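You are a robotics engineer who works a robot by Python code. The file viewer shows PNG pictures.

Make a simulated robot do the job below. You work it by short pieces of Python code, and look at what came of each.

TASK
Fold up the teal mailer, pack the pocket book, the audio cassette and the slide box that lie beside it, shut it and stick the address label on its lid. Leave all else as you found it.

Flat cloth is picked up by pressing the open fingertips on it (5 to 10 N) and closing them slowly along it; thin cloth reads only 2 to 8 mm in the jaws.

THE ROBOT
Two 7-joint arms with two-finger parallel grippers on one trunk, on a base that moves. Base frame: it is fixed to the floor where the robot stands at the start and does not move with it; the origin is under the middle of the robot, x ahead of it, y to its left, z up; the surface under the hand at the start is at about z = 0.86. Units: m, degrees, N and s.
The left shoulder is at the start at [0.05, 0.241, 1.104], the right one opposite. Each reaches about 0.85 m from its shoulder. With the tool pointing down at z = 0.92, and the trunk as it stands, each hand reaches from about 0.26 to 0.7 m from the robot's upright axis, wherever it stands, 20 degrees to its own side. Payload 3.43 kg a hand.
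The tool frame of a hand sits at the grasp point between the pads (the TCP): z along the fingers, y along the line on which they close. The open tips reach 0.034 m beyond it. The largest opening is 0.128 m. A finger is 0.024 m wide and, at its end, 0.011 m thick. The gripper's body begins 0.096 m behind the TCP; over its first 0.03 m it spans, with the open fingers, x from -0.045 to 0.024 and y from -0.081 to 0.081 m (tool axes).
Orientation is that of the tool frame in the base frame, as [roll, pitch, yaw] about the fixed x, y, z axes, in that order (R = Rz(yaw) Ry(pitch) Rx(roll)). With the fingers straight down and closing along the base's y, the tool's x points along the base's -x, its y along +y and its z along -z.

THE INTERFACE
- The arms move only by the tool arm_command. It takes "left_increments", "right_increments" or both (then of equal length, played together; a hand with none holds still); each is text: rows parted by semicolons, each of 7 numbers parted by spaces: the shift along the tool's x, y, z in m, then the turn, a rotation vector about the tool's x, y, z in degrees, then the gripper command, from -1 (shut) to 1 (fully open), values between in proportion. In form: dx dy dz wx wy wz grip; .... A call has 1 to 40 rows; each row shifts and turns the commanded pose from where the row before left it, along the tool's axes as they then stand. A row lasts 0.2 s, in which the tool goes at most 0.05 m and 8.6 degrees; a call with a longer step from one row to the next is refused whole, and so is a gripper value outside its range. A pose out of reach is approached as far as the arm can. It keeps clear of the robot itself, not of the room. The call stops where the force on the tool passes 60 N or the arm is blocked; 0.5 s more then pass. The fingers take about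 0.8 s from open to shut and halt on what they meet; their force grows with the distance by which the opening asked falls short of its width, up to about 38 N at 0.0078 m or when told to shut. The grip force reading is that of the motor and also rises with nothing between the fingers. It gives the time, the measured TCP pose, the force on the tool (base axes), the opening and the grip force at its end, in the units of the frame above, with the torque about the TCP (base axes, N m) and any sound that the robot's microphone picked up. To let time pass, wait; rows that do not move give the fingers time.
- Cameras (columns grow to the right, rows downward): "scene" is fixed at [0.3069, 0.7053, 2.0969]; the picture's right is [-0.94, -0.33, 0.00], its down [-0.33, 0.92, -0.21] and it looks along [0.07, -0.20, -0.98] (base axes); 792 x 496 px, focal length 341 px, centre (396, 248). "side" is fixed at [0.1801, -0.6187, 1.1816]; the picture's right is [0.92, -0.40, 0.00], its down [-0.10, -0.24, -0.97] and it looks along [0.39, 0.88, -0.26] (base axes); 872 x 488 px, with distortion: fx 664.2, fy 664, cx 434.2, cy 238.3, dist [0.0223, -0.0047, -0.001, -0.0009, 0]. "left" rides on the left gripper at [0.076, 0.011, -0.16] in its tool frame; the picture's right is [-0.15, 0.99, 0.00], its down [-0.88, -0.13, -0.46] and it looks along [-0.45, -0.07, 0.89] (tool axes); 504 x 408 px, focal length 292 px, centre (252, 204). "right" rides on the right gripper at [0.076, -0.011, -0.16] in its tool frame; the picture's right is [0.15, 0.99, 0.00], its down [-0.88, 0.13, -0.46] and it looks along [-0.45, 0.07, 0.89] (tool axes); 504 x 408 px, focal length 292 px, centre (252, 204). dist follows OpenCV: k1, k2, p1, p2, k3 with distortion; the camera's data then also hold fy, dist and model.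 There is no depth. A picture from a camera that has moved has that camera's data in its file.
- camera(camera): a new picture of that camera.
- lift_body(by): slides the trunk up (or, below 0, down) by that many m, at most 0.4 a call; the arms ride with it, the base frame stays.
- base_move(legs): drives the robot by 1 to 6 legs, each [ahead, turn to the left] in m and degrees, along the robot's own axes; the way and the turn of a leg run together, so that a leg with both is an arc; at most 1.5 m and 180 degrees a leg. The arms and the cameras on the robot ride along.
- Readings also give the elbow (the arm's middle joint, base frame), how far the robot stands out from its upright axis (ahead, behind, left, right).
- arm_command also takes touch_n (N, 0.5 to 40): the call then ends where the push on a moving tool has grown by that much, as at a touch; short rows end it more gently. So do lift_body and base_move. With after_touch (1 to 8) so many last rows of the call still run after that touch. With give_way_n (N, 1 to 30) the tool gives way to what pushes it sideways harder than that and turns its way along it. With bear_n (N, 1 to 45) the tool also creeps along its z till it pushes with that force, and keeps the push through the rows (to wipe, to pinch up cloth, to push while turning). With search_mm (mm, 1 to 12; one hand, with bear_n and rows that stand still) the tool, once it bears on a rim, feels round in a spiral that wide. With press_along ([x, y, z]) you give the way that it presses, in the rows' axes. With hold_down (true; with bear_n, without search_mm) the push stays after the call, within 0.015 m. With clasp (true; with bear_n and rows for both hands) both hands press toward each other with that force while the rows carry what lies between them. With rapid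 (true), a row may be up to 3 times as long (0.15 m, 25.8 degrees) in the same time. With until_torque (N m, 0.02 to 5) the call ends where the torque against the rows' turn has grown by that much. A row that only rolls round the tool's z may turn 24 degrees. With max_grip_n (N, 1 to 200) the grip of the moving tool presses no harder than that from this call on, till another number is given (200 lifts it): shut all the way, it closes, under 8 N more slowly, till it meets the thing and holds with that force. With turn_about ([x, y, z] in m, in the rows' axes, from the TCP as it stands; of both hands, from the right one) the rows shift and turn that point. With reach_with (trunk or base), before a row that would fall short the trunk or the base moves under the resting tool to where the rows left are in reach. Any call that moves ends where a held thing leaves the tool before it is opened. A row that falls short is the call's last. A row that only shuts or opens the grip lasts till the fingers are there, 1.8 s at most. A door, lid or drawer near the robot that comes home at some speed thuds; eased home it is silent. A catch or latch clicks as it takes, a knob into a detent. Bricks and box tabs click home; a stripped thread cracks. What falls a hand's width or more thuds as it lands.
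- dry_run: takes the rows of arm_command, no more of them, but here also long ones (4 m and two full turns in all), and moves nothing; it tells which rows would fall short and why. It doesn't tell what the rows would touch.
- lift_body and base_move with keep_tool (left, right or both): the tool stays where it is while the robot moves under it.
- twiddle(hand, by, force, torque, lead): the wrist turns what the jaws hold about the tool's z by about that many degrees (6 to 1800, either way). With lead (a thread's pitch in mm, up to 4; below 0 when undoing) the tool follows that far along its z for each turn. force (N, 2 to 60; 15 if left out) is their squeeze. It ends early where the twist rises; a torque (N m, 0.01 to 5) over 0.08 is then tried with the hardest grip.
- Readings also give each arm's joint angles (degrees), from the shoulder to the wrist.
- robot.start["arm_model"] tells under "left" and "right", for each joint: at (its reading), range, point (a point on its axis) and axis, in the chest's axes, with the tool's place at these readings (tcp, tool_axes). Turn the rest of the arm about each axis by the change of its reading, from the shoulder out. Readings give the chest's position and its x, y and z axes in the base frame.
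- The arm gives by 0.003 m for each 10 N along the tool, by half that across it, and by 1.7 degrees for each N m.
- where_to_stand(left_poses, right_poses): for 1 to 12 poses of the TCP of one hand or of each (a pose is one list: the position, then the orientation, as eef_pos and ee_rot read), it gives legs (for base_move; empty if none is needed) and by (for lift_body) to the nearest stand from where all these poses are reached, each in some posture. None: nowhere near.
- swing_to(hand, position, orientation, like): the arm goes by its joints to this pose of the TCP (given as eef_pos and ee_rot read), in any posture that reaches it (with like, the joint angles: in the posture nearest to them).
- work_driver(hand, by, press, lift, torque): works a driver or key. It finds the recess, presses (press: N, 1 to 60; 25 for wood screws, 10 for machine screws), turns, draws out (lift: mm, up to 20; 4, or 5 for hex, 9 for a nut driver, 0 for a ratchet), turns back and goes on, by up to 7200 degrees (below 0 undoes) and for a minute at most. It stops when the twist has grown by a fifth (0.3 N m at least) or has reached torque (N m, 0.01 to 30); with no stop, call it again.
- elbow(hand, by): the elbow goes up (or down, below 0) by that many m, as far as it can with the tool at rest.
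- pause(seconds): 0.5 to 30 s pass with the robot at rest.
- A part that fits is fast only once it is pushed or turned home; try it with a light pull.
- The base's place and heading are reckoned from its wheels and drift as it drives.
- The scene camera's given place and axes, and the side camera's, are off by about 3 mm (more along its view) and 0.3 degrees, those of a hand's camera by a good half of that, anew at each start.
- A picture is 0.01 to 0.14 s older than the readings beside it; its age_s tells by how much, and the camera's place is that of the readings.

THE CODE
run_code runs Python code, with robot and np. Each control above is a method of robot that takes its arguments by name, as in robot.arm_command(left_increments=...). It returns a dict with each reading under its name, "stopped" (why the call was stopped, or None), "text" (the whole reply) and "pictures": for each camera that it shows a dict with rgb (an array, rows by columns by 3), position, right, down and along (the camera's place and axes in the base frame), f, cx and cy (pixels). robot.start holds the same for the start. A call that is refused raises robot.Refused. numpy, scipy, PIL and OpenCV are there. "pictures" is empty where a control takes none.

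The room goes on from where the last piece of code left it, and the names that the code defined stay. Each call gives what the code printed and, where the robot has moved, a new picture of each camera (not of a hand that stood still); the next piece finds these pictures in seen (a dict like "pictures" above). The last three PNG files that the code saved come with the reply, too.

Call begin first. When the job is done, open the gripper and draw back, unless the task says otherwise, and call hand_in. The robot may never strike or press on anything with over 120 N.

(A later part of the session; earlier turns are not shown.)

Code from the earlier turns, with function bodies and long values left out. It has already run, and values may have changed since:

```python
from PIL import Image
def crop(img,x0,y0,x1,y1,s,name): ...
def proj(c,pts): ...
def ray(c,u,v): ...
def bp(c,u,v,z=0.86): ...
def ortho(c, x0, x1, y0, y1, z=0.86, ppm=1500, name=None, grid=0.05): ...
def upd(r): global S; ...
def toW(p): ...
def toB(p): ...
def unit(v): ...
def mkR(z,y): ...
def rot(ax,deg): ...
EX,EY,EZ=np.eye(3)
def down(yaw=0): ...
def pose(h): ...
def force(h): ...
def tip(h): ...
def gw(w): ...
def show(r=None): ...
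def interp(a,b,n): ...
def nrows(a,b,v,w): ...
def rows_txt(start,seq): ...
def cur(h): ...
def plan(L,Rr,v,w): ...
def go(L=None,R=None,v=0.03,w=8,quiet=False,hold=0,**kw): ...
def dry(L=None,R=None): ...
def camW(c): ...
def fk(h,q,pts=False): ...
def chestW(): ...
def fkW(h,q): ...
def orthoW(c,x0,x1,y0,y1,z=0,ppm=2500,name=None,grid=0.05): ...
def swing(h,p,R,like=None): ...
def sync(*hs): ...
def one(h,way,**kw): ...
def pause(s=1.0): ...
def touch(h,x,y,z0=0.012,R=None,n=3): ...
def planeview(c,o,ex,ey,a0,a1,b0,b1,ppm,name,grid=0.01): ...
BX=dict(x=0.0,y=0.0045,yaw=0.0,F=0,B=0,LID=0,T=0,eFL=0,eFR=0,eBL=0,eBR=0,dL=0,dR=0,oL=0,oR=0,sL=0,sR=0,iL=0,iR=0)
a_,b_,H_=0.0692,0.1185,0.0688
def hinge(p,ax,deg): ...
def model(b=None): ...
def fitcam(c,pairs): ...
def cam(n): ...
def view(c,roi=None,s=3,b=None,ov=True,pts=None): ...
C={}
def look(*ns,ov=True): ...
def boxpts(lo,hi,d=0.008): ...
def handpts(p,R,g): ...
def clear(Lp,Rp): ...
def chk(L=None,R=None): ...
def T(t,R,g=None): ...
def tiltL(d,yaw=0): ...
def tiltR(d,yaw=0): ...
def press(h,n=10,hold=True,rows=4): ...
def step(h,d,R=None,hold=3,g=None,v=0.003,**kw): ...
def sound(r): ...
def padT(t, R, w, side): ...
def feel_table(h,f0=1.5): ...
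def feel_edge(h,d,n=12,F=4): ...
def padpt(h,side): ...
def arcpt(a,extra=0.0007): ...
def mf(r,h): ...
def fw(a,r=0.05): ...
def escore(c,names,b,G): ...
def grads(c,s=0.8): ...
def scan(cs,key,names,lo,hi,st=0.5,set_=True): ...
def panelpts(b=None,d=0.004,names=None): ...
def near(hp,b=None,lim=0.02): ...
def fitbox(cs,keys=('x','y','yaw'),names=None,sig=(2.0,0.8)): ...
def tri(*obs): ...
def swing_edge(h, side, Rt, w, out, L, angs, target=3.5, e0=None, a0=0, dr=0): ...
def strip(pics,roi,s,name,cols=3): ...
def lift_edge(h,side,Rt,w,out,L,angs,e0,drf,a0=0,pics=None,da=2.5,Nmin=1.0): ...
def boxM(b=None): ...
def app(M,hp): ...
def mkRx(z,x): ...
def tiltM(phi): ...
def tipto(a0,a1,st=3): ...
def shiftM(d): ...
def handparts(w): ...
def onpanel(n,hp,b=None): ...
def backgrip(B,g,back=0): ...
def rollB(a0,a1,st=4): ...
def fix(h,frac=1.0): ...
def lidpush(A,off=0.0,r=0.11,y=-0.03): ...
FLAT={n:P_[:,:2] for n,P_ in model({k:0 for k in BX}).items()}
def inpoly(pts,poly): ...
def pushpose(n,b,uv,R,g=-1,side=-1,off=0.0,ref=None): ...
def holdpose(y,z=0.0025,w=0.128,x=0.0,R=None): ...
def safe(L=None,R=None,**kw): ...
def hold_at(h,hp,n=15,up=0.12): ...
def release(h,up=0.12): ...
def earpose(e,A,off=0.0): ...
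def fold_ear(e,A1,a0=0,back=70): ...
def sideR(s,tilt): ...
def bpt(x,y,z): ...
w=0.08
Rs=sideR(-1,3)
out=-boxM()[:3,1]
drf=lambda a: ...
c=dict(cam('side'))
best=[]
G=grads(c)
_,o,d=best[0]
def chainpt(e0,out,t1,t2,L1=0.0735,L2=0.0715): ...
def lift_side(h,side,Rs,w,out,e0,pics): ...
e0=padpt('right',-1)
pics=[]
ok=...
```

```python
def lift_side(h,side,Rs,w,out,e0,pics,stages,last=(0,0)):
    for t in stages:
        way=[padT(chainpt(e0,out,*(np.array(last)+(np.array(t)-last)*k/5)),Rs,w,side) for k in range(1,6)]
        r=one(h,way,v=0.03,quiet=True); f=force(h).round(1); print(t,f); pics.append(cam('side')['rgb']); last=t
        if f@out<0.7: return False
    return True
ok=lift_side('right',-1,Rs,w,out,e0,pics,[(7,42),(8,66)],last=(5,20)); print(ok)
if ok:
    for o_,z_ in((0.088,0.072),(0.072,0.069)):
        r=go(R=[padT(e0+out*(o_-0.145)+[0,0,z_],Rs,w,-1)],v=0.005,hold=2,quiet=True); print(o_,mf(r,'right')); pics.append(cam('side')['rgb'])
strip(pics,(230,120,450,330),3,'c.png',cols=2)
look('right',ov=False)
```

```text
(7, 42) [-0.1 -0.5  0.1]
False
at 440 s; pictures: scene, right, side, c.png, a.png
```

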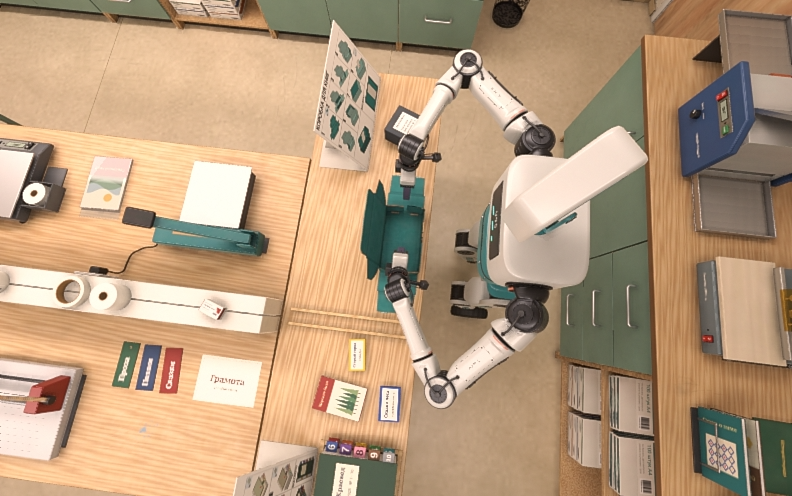

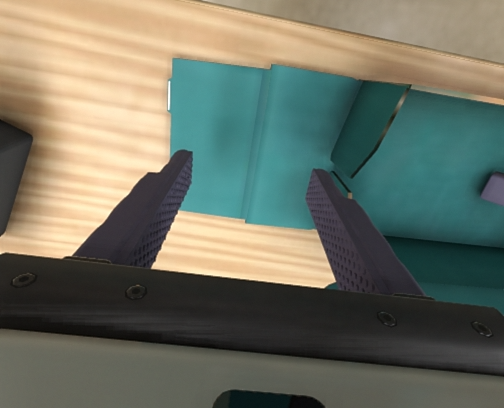

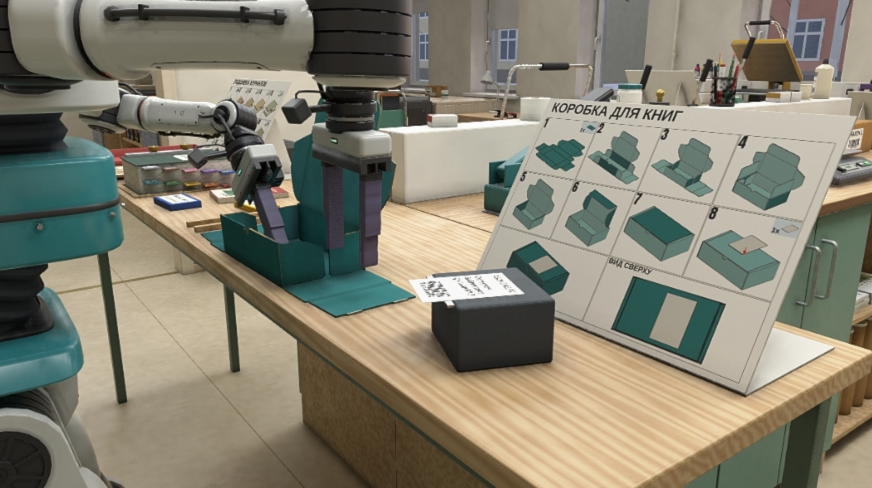

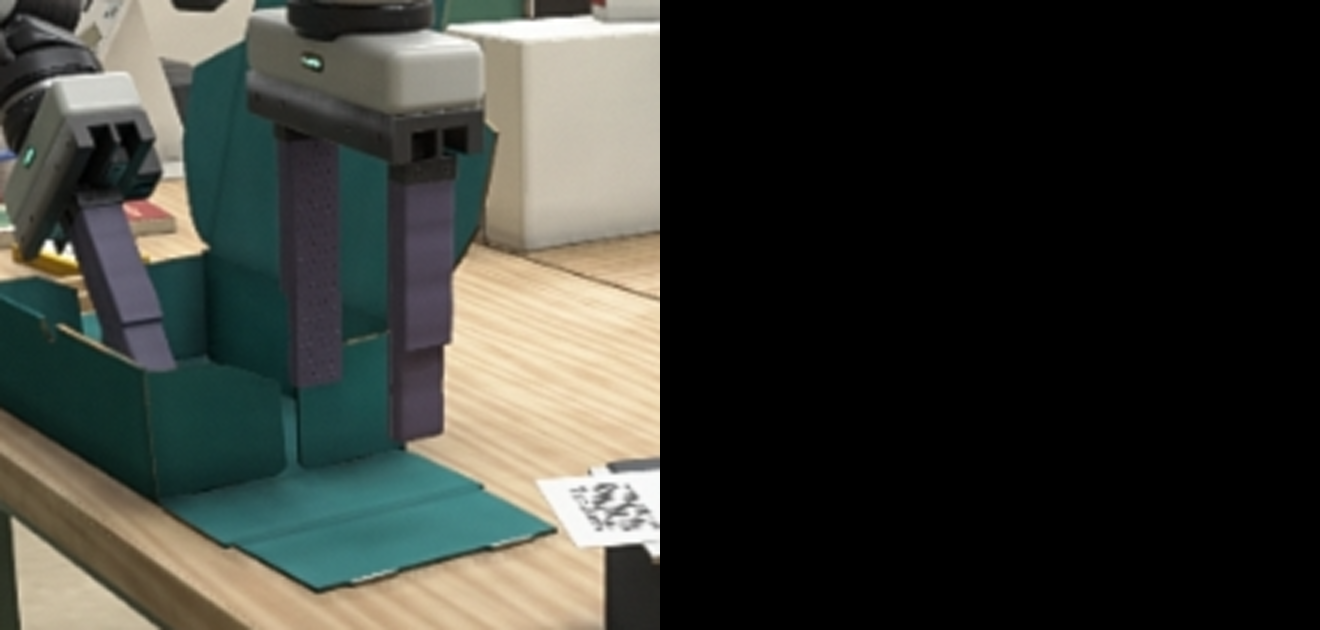

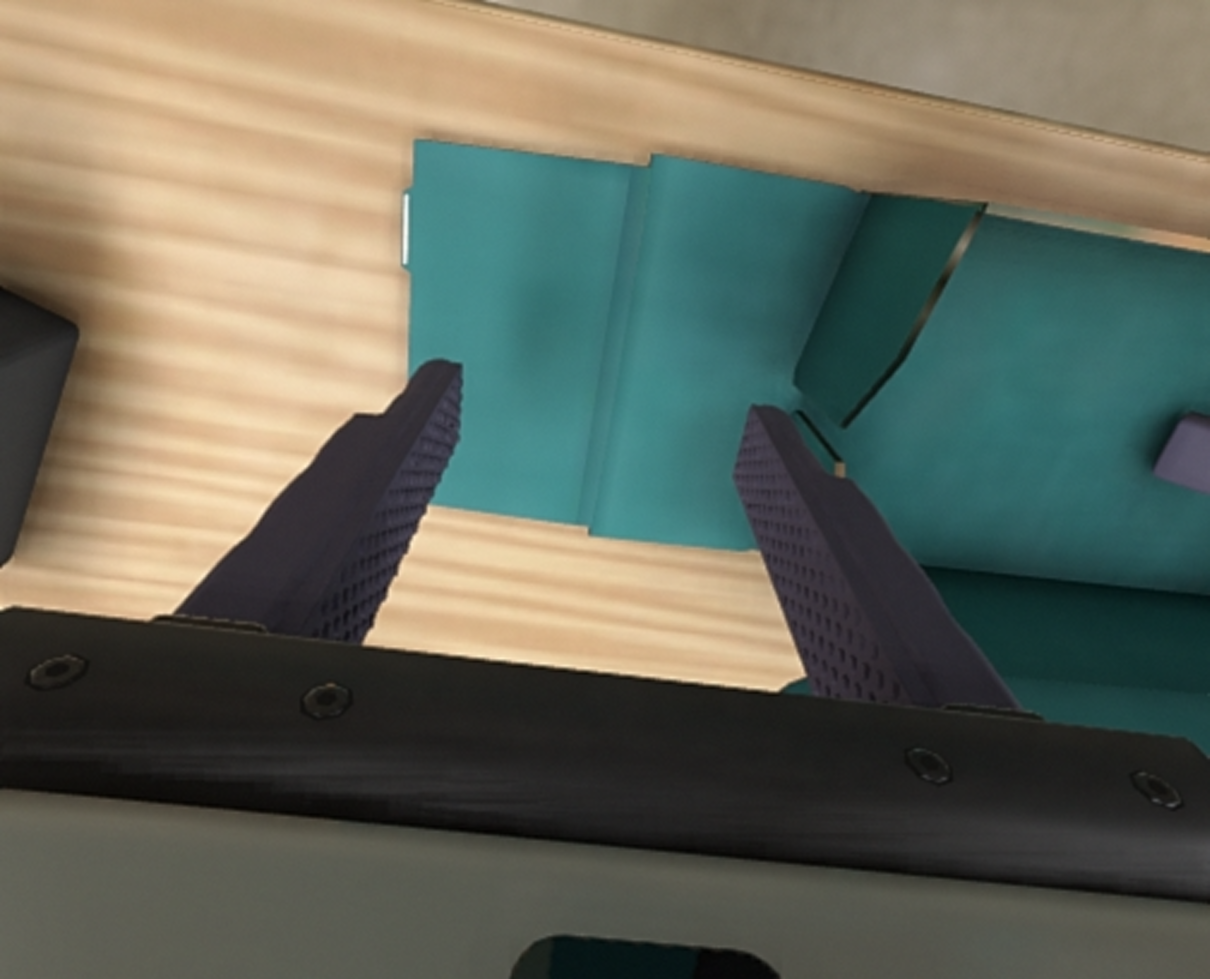

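```python
def quick_lift(h,side,Rs,w,out,e0):
    way=[padT(chainpt(e0,out,*t),Rs,w,side) for t in[(2,8),(4,18),(5,30),(6,43),(6,56),(6,68)]]
    way+=[padT(e0+out*(o_-0.145)+[0,0,z_],Rs,w,side) for o_,z_ in((0.088,0.070),(0.078,0.068),(0.072,0.068))]
    r=one(h,way,v=0.03,hold=2,quiet=True); print(mf(r,h),r['stopped']); return r
go(R=[padT(e0+out*0.01+[0,0,0.03],Rs,w,-1),padT(e0+out*0.007+[0,0,0.004],Rs,w,-1)],quiet=True)
go(R=[padT(e0+out*0.005,Rs,w,-1)],v=0.002,hold=2,quiet=True)
ok=feel_edge('right',-out,10,F=3.5); print(ok)
e0=padpt('right',-1)
if ok: quick_lift('right',-1,Rs,w,out,e0)
look('right','side',ov=False)
```

```text
r [-0.071  -0.2152  0.0021] F [-2.1 -2.7  5.6] | other [-0.0744  0.0346  0.0076] [-2.8  2.4 19.2]  
r [-0.0694 -0.2147  0.0023] F [-1.7 -3.9  4.5] | other [-0.0743  0.0346  0.0076] [-3.3  2.8 19.7]  
r [-0.0693 -0.2142  0.0023] F [-0.2 -4.4  3.5] | other [-0.0743  0.0346  0.0076] [-2.8  3.4 20.1]  
r [-0.0701 -0.2128  0.0014] F [-0.3 -6.3  4.3] | other [-0.0743  0.0346  0.0076] [-3.4  3.6 19.7]  
r [-0.0701 -0.2127  0.0012] F [-1.2 -7.9  4.7] | other [-0.0743  0.0345  0.0076] [-2.7  4.3 19.4]  
True
[-0.1 -0.1  0.1] None
at 448 s; pictures: scene, right, side, a.png, b.png
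```

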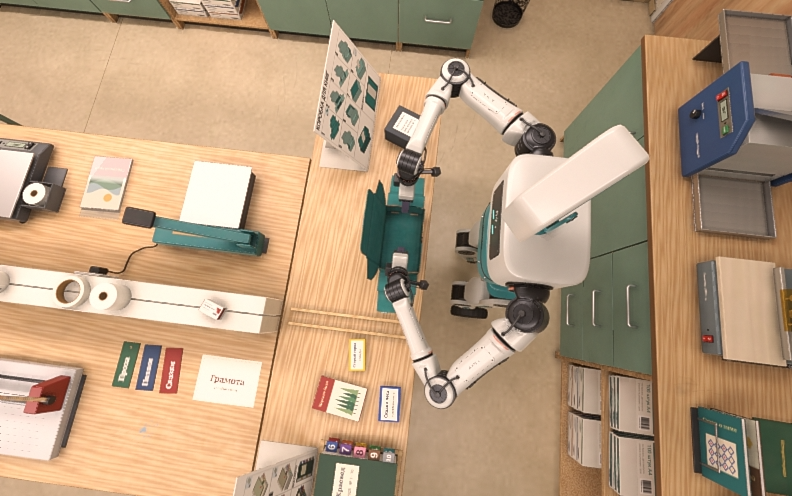

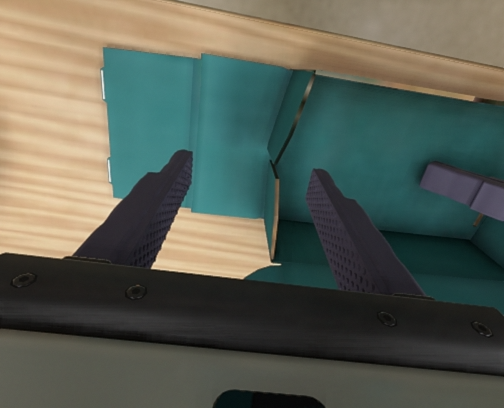

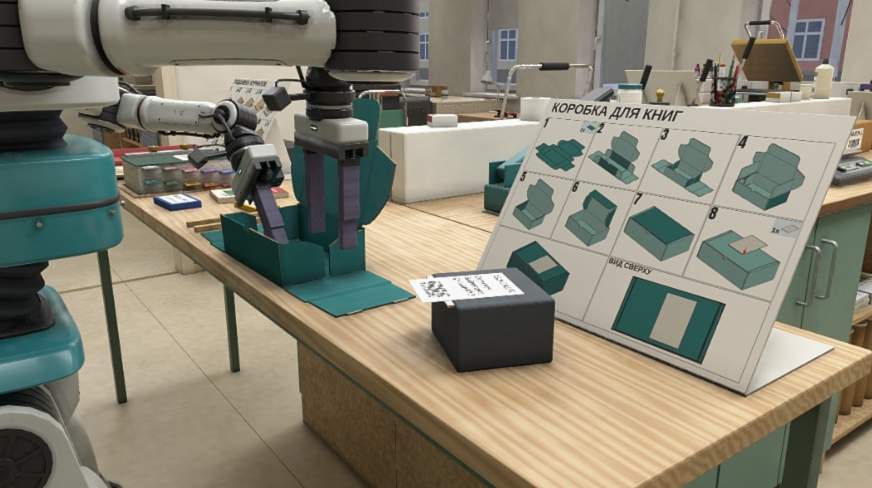

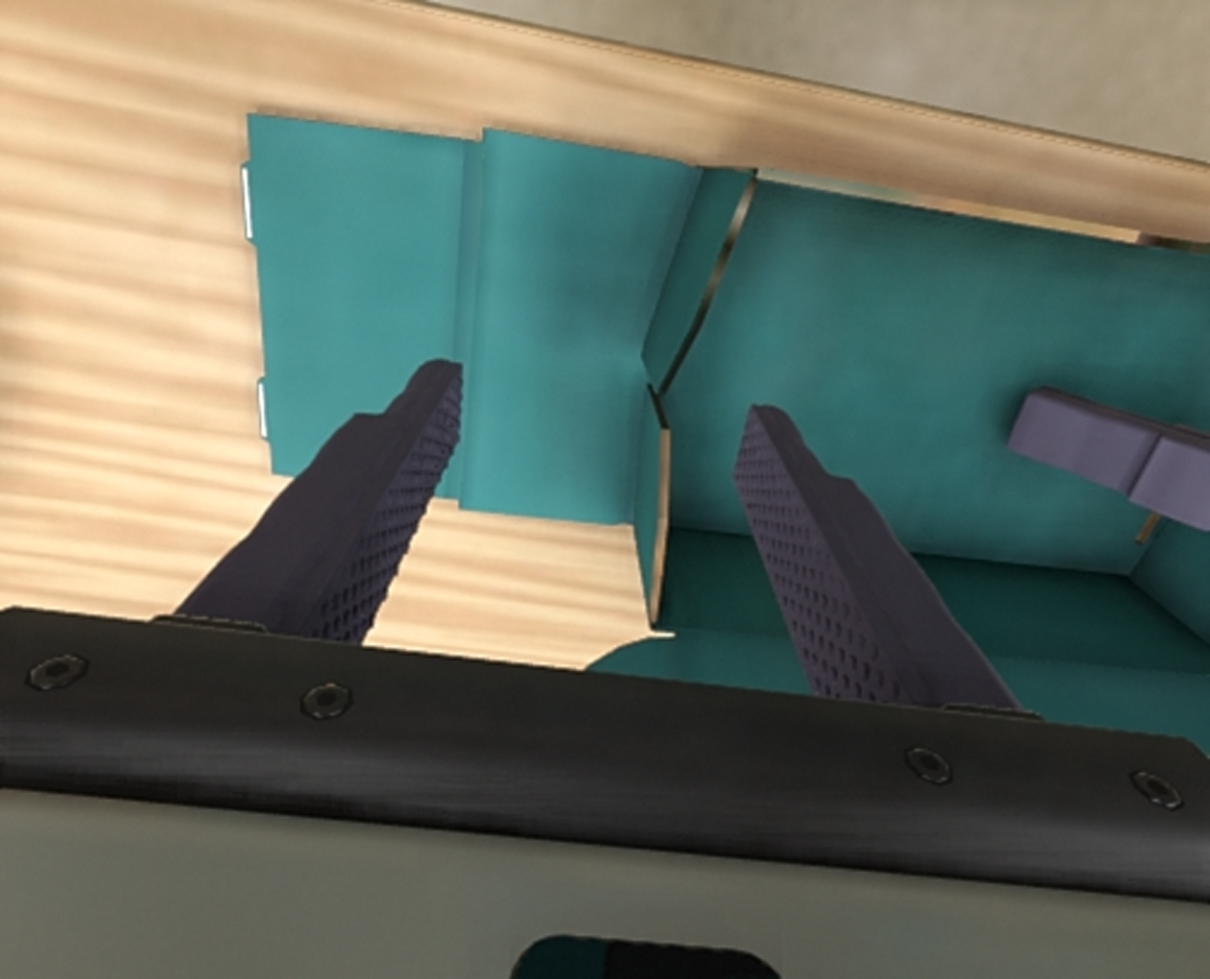

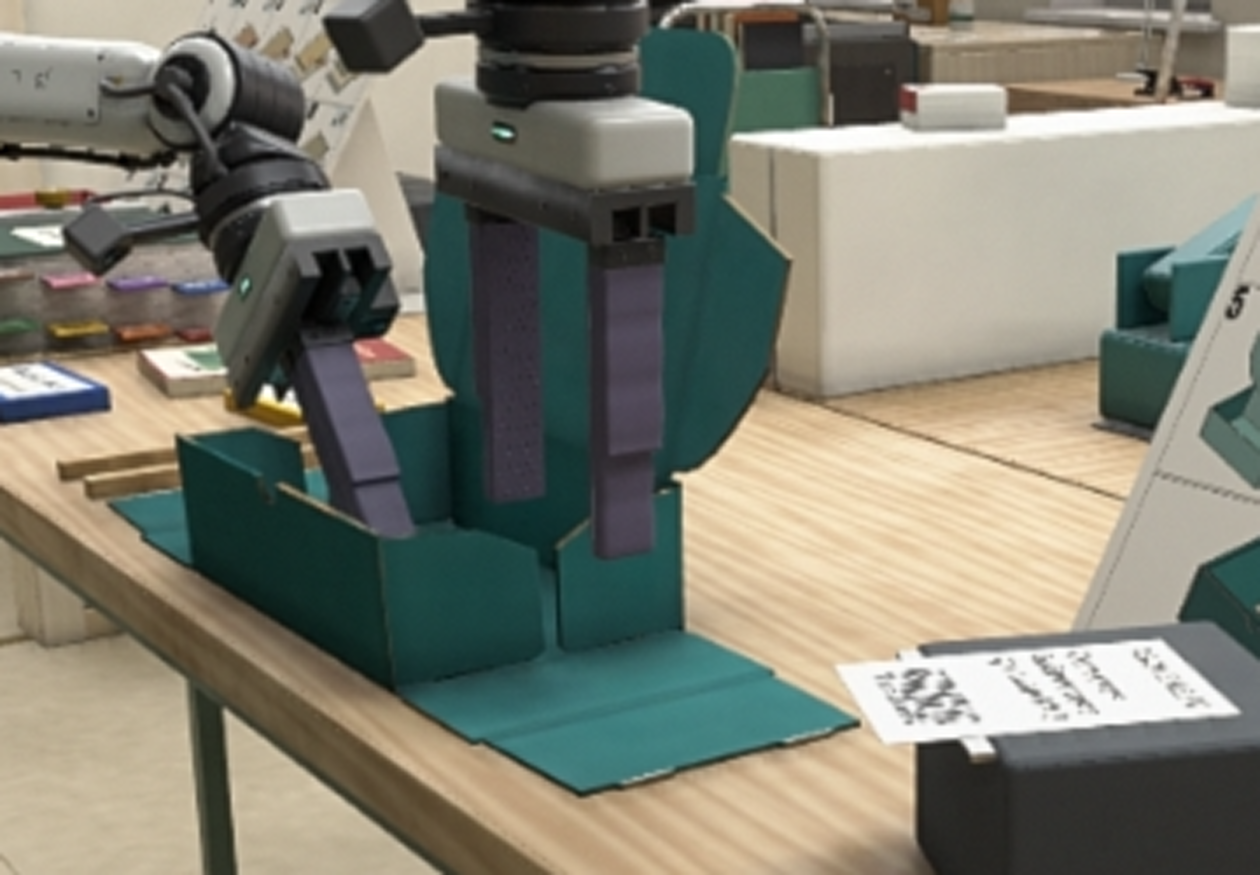

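```python
release('left',0.14)
go(L=[T([-0.1,0.4,0.22],tiltL(15))],R=[T([-0.13,-0.2,0.18],tiltR(10))],quiet=True)
C['side']=cam('side');C['scene']=cam('scene');C['right']=cam('right')
fitbox([C['side'],C['scene'],C['right']],('x','y','yaw'),['base','F','oL','iL','oR','iR'])
fitbox([C['side'],C['right']],('B','LID','T','F'))
def frontgrip(s,g,lean=-4,y=0.04,z=0.02,up=0.0):
    model(); MF=model.M['F']@np.linalg.inv(hinge([-a_,0,0.001],EY,90))
    R=tiltL(lean,90) if s>0 else tiltR(lean,-90)
    return app(MF,T(np.array([-a_,s*y,z])-up*R[:,2],R,g))
def rollM(s,phi): return boxM()@hinge([0,s*b_,0.001],-s*EX,phi)@np.linalg.inv(boxM())
s=-1
Gs=frontgrip(s,-1)
print(near(frontgrip(s,gw(0.035))))
for ph in(30,50,60,66):
    M=rollM(s,ph); g=app(M,Gs); bd=handpts(*g)[1]
    mm={n:(P_@M[:3,:3].T+M[:3,3]) for n,P_ in model().items() if n not in('oR','sR','iR')}
    al=np.vstack(list(mm.values())); print(ph,'body zmin',bd[:,2].min().round(3),'ymin',bd[:,1].min().round(3),'dust z',mm['dR'][:,2].min().round(3),'box y',al[:,1].min().round(3),'z',al[:,2].max().round(3))
dry(R=[frontgrip(s,gw(0.035),up=0.08),Gs]+[app(rollM(s,p),Gs) for p in(22,44,66)])
look('side','right')
```

```text
{'x': -0.0727, 'y': 0.0076, 'yaw': 0.931}
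{'B': 88.1085, 'LID': -10.8578, 'T': -2.283, 'F': 86.6425}
['f-base 19', 'f-F 18']
30 body zmin 0.156 ymin -0.241 dust z 0.064 box y -0.24 z 0.331
50 body zmin 0.133 ymin -0.343 dust z 0.042 box y -0.292 z 0.333
60 body zmin 0.115 ymin -0.384 dust z 0.023 box y -0.32 z 0.337
66 body zmin 0.103 ymin -0.405 dust z 0.01 box y -0.335 z 0.35
every row is in reach
at 454 s; pictures: scene, right, left, side, a.png, b.png
```

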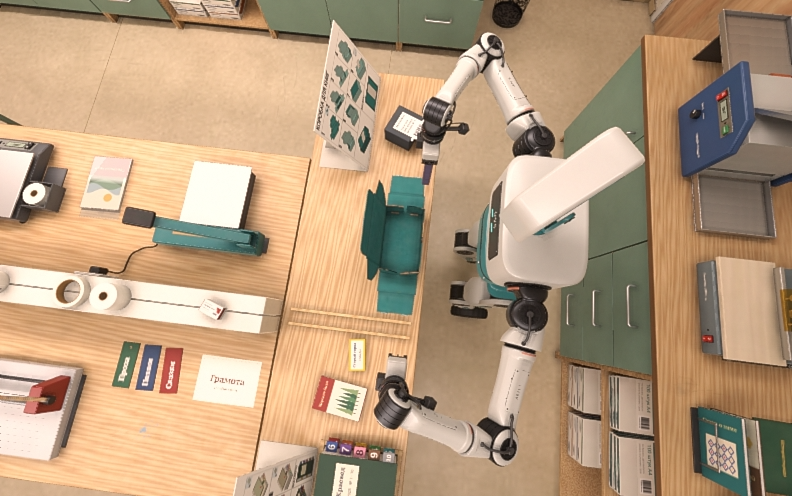

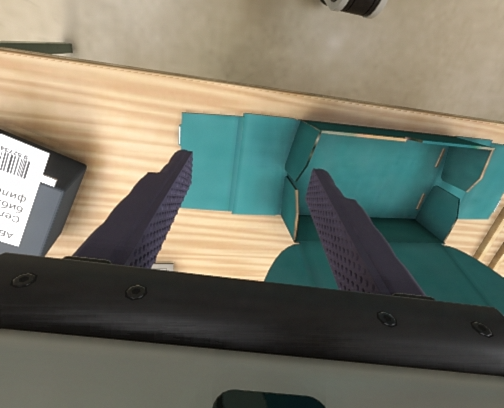

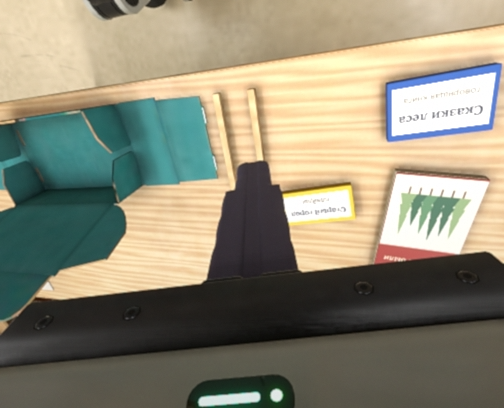

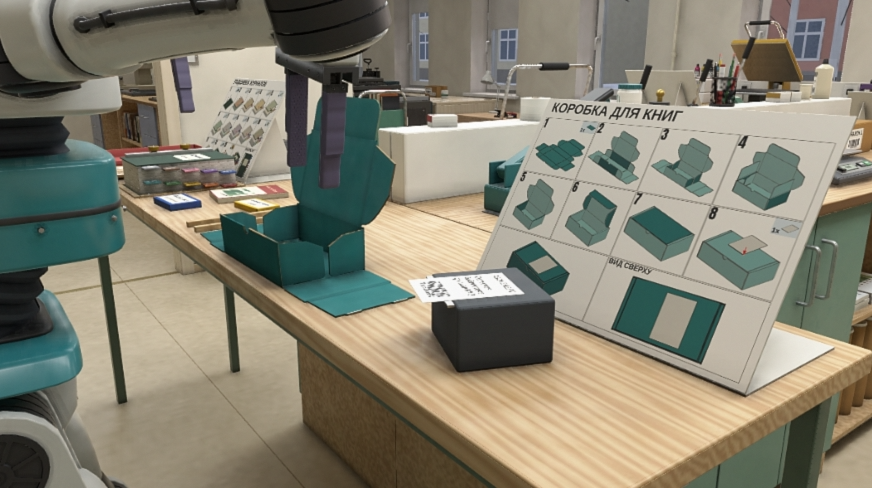

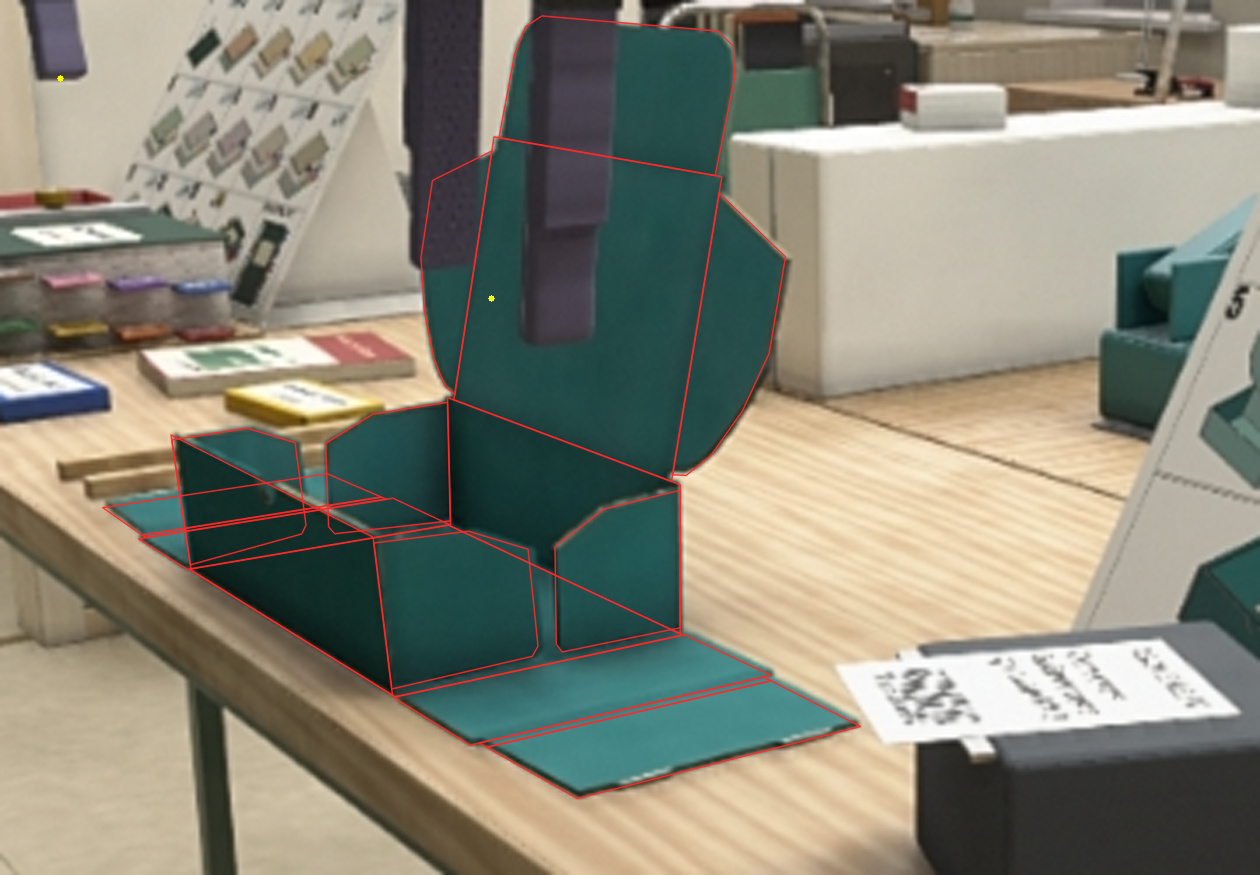

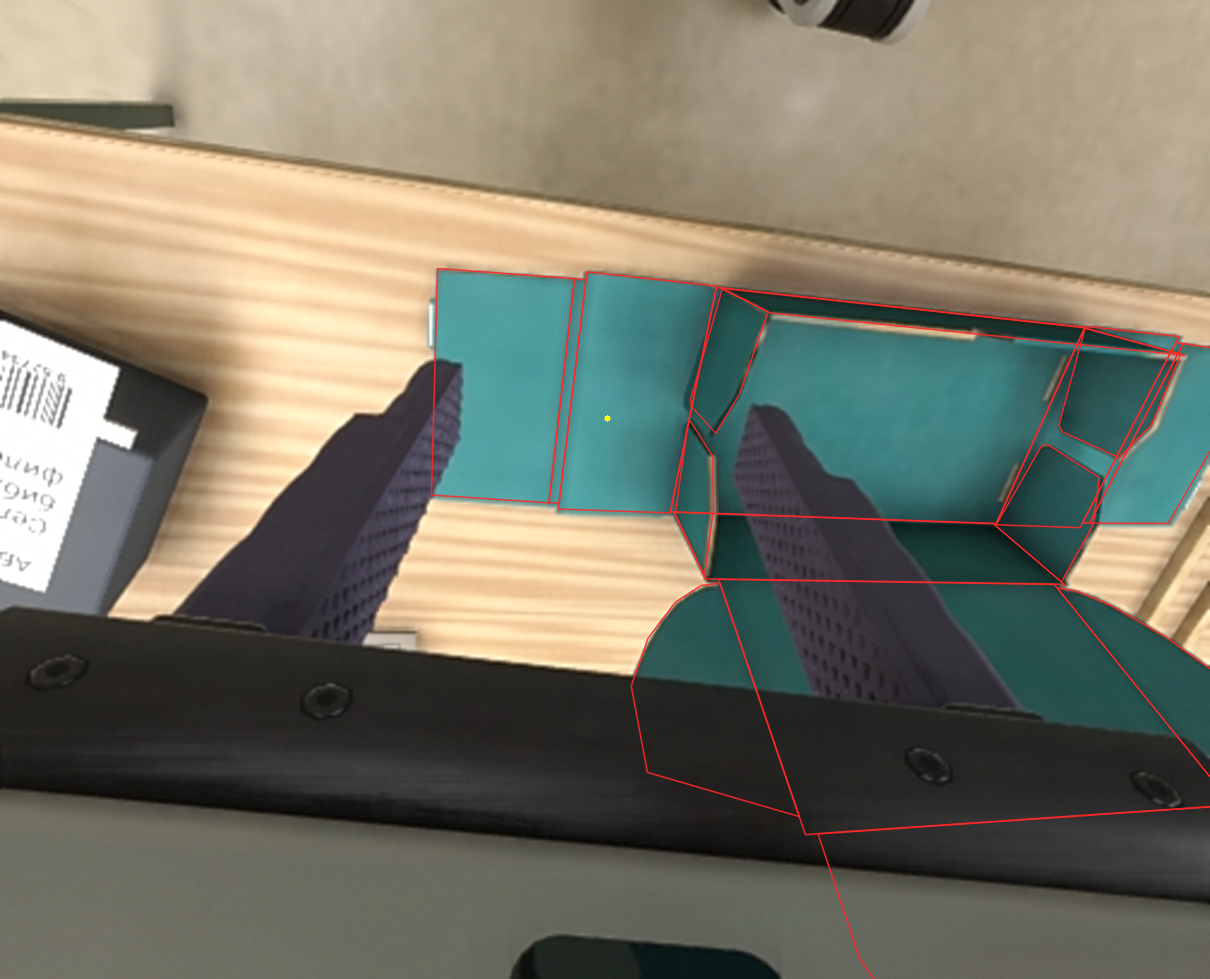

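```python
import inspect
print(BX)
show()
```

```text
{'x': -0.0727, 'y': 0.0076, 'yaw': 0.931, 'F': 86.6425, 'B': 88.1085, 'LID': -10.8578, 'T': -2.283, 'eFL': 81.3037, 'eFR': 84.0917, 'eBL': 85.2285, 'eBR': 85.7852, 'dL': 0.6008, 'dR': 1.1685, 'oL': 0, 'oR': 0, 'sL': 0, 'sR': 0, 'iL': 0, 'iR': 0}
t 453.8 stopped None []
  l tcp [-0.1028  0.4098  0.2525] tip [-0.103   0.4012  0.2196] z [-0.   -0.26 -0.97] y [-0.    0.97 -0.26] F [ 0.2  0.4 -0.6] w 0.0 J [  79   82  -52  102  -71  112 -153]
  r tcp [-0.1301 -0.2071  0.2121] tip [-0.1301 -0.2012  0.1786] z [-0.    0.17 -0.99] y [-0.    0.99  0.17] F [ 0.5  0.2 -0.2] w 0.0801 J [  98   62  -77  127  -70   94 -112]
at 454 s; pictures: none, as the robot has not moved
```

```python
print(FLAT)
look('scene','side')
```

```text
{'base': array([[ 0.0692,  0.1185],
       [ 0.0692, -0.1185],
       [-0.0692, -0.1185],
       [-0.0692,  0.1185]]), 'F': array([[-0.0692,  0.116 ],
       [-0.0692, -0.116 ],
       [-0.138 , -0.116 ],
       [-0.138 ,  0.116 ]]), 'B': array([[ 0.0692,  0.116 ],
       [ 0.0692, -0.116 ],
       [ 0.138 , -0.116 ],
       [ 0.138 ,  0.116 ]]), 'LID': array([[ 0.138 ,  0.1085],
       [ 0.138 , -0.1085],
       [ 0.2742, -0.1085],
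       [ 0.2742,  0.1085]]), 'T': array([[ 0.2742,  0.103 ],
       [ 0.2742, -0.103 ],
       [ 0.317 , -0.103 ],
       [ 0.331 , -0.097 ],
       [ 0.337 , -0.082 ],
       [ 0.337 ,  0.082 ],
       [ 0.331 ,  0.097 ],
       [ 0.317 ,  0.103 ]]), 'eFL': array([[-0.072 ,  0.116 ],
       [-0.072 ,  0.178 ],
       [-0.076 ,  0.181 ],
       [-0.1195,  0.181 ],
       [-0.1325,  0.156 ],
       [-0.1355,  0.116 ]]), 'eBL': array([[0.072 , 0.116 ],
       [0.072 , 0.178 ],
       [0.076 , 0.181 ],
       [0.1195, 0.181 ],
       [0.1325, 0.156 ],
       [0.1355, 0.116 ]]), 'dL': array([[0.141 , 0.1085],
       [0.143 , 0.12  ],
       [0.155 , 0.137 ],
       [0.178 , 0.156 ],
       [0.205 , 0.169 ],
       [0.246 , 0.169 ],
       [0.267 , 0.1085]]), 'oL': array([[ 0.07  ,  0.1185],
       [ 0.07  ,  0.189 ],
       [-0.07  ,  0.189 ],
       [-0.07  ,  0.1185]]), 'sL': array([[ 0.066,  0.189],
       [ 0.066,  0.195],
       [-0.066,  0.195],
       [-0.066,  0.189]]), 'iL': array([[ 0.066 ,  0.195 ],
       [ 0.0638,  0.2635],
       [-0.0638,  0.2635],
       [-0.066 ,  0.195 ]]), 'eFR': array([[-0.072 , -0.116 ],
       [-0.072 , -0.178 ],
       [-0.076 , -0.181 ],
       [-0.1195, -0.181 ],
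       [-0.1325, -0.156 ],
       [-0.1355, -0.116 ]]), 'eBR': array([[ 0.072 , -0.116 ],
       [ 0.072 , -0.178 ],
       [ 0.076 , -0.181 ],
       [ 0.1195, -0.181 ],
       [ 0.1325, -0.156 ],
       [ 0.1355, -0.116 ]]), 'dR': array([[ 0.141 , -0.1085],
       [ 0.143 , -0.12  ],
       [ 0.155 , -0.137 ],
       [ 0.178 , -0.156 ],
       [ 0.205 , -0.169 ],
       [ 0.246 , -0.169 ],
       [ 0.267 , -0.1085]]), 'oR': array([[ 0.07  , -0.1185],
       [ 0.07  , -0.189 ],
       [-0.07  , -0.189 ],
       [-0.07  , -0.1185]]), 'sR': array([[ 0.066, -0.189],
       [ 0.066, -0.195],
       [-0.066, -0.195],
       [-0.066, -0.189]]), 'iR': array([[ 0.066 , -0.195 ],
       [ 0.0638, -0.2635],
       [-0.0638, -0.2635],
       [-0.066 , -0.195 ]])}
at 454 s; pictures: a.png, b.png
```

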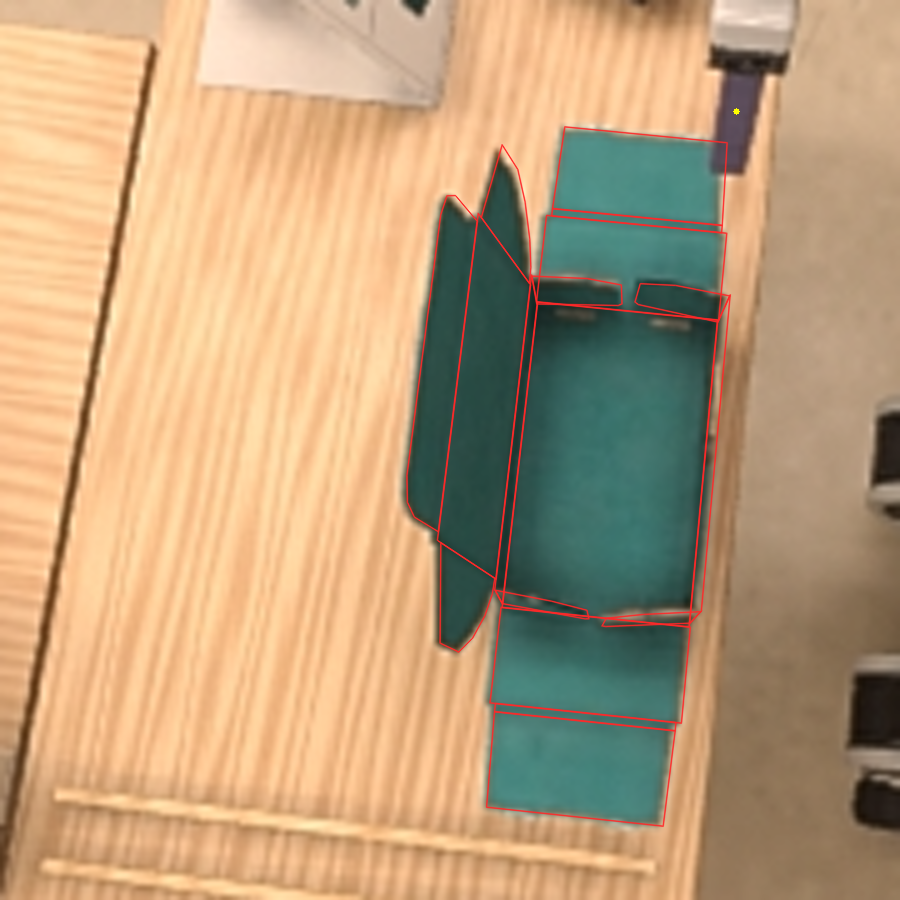

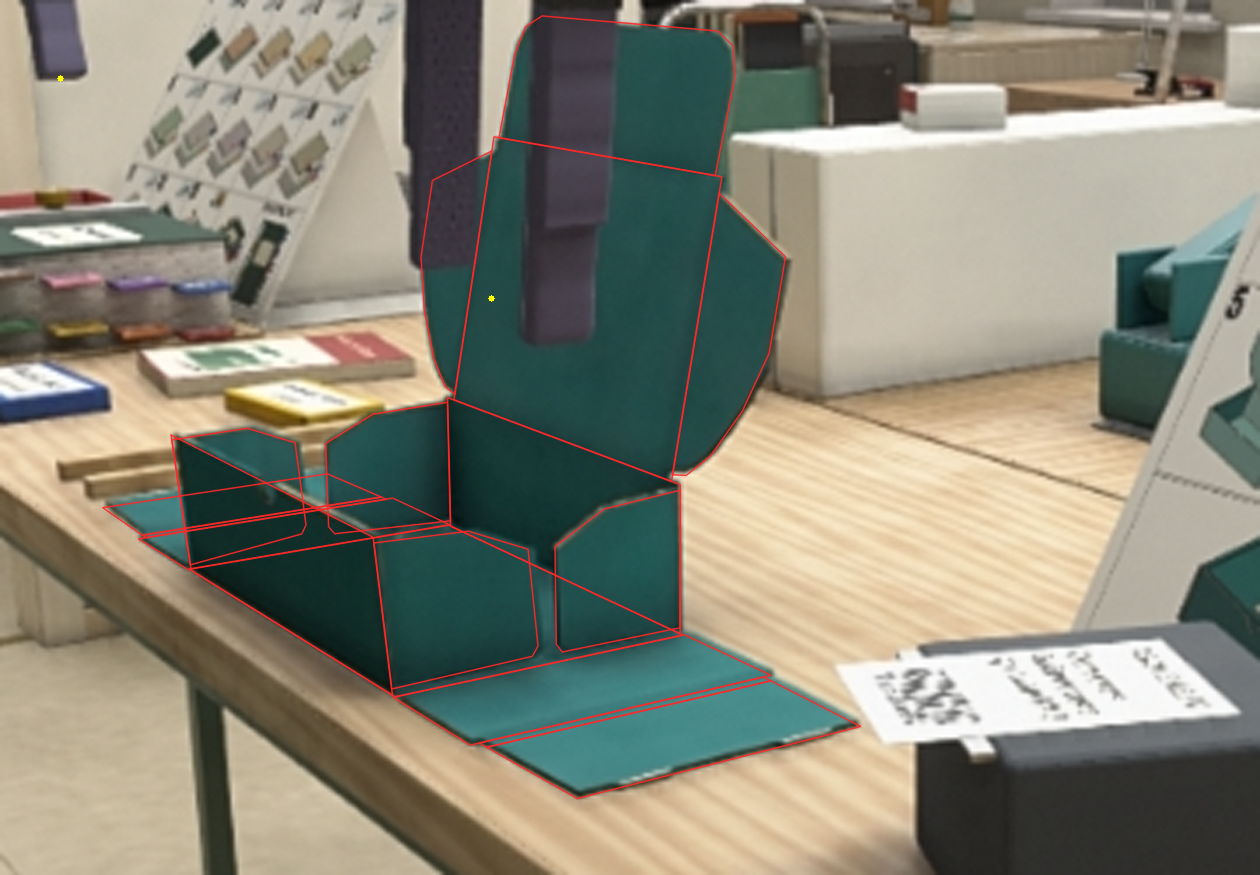

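```python
BX['F']=87.5
A=frontgrip(-1,gw(0.035),up=0.08); Bp=frontgrip(-1,gw(0.035))
print(A[0].round(3),Bp[0].round(3),near(A),near(Bp))
safe(R=[A],hold=1); fix('right',0.8)
look('scene','side','right')
```

```text
[-0.147 -0.026  0.134] [-0.144 -0.031  0.054] [] ['f-base 19', 'f-F 18']
t 456.9 stopped None []
  l tcp [-0.1023  0.4097  0.2519] tip [-0.1024  0.401   0.219 ] z [-0.   -0.26 -0.97] y [-0.    0.97 -0.26] F [ 1.1  0.7 -0.2] w 0.0 J [  80   81  -52  101  -71  112 -153]
  r tcp [-0.149  -0.0279  0.1333] tip [-0.1474 -0.0303  0.0994] z [ 0.05 -0.07 -1.  ] y [1.   0.02 0.05] F [-0.4  0.9 -0.2] w 0.0349 J [101  16 -93 118 -83  90  10]
fix right [-0.0014 -0.0018 -0.0002]
at 457 s; pictures: scene, right, side, a.png, b.png, c.png
```

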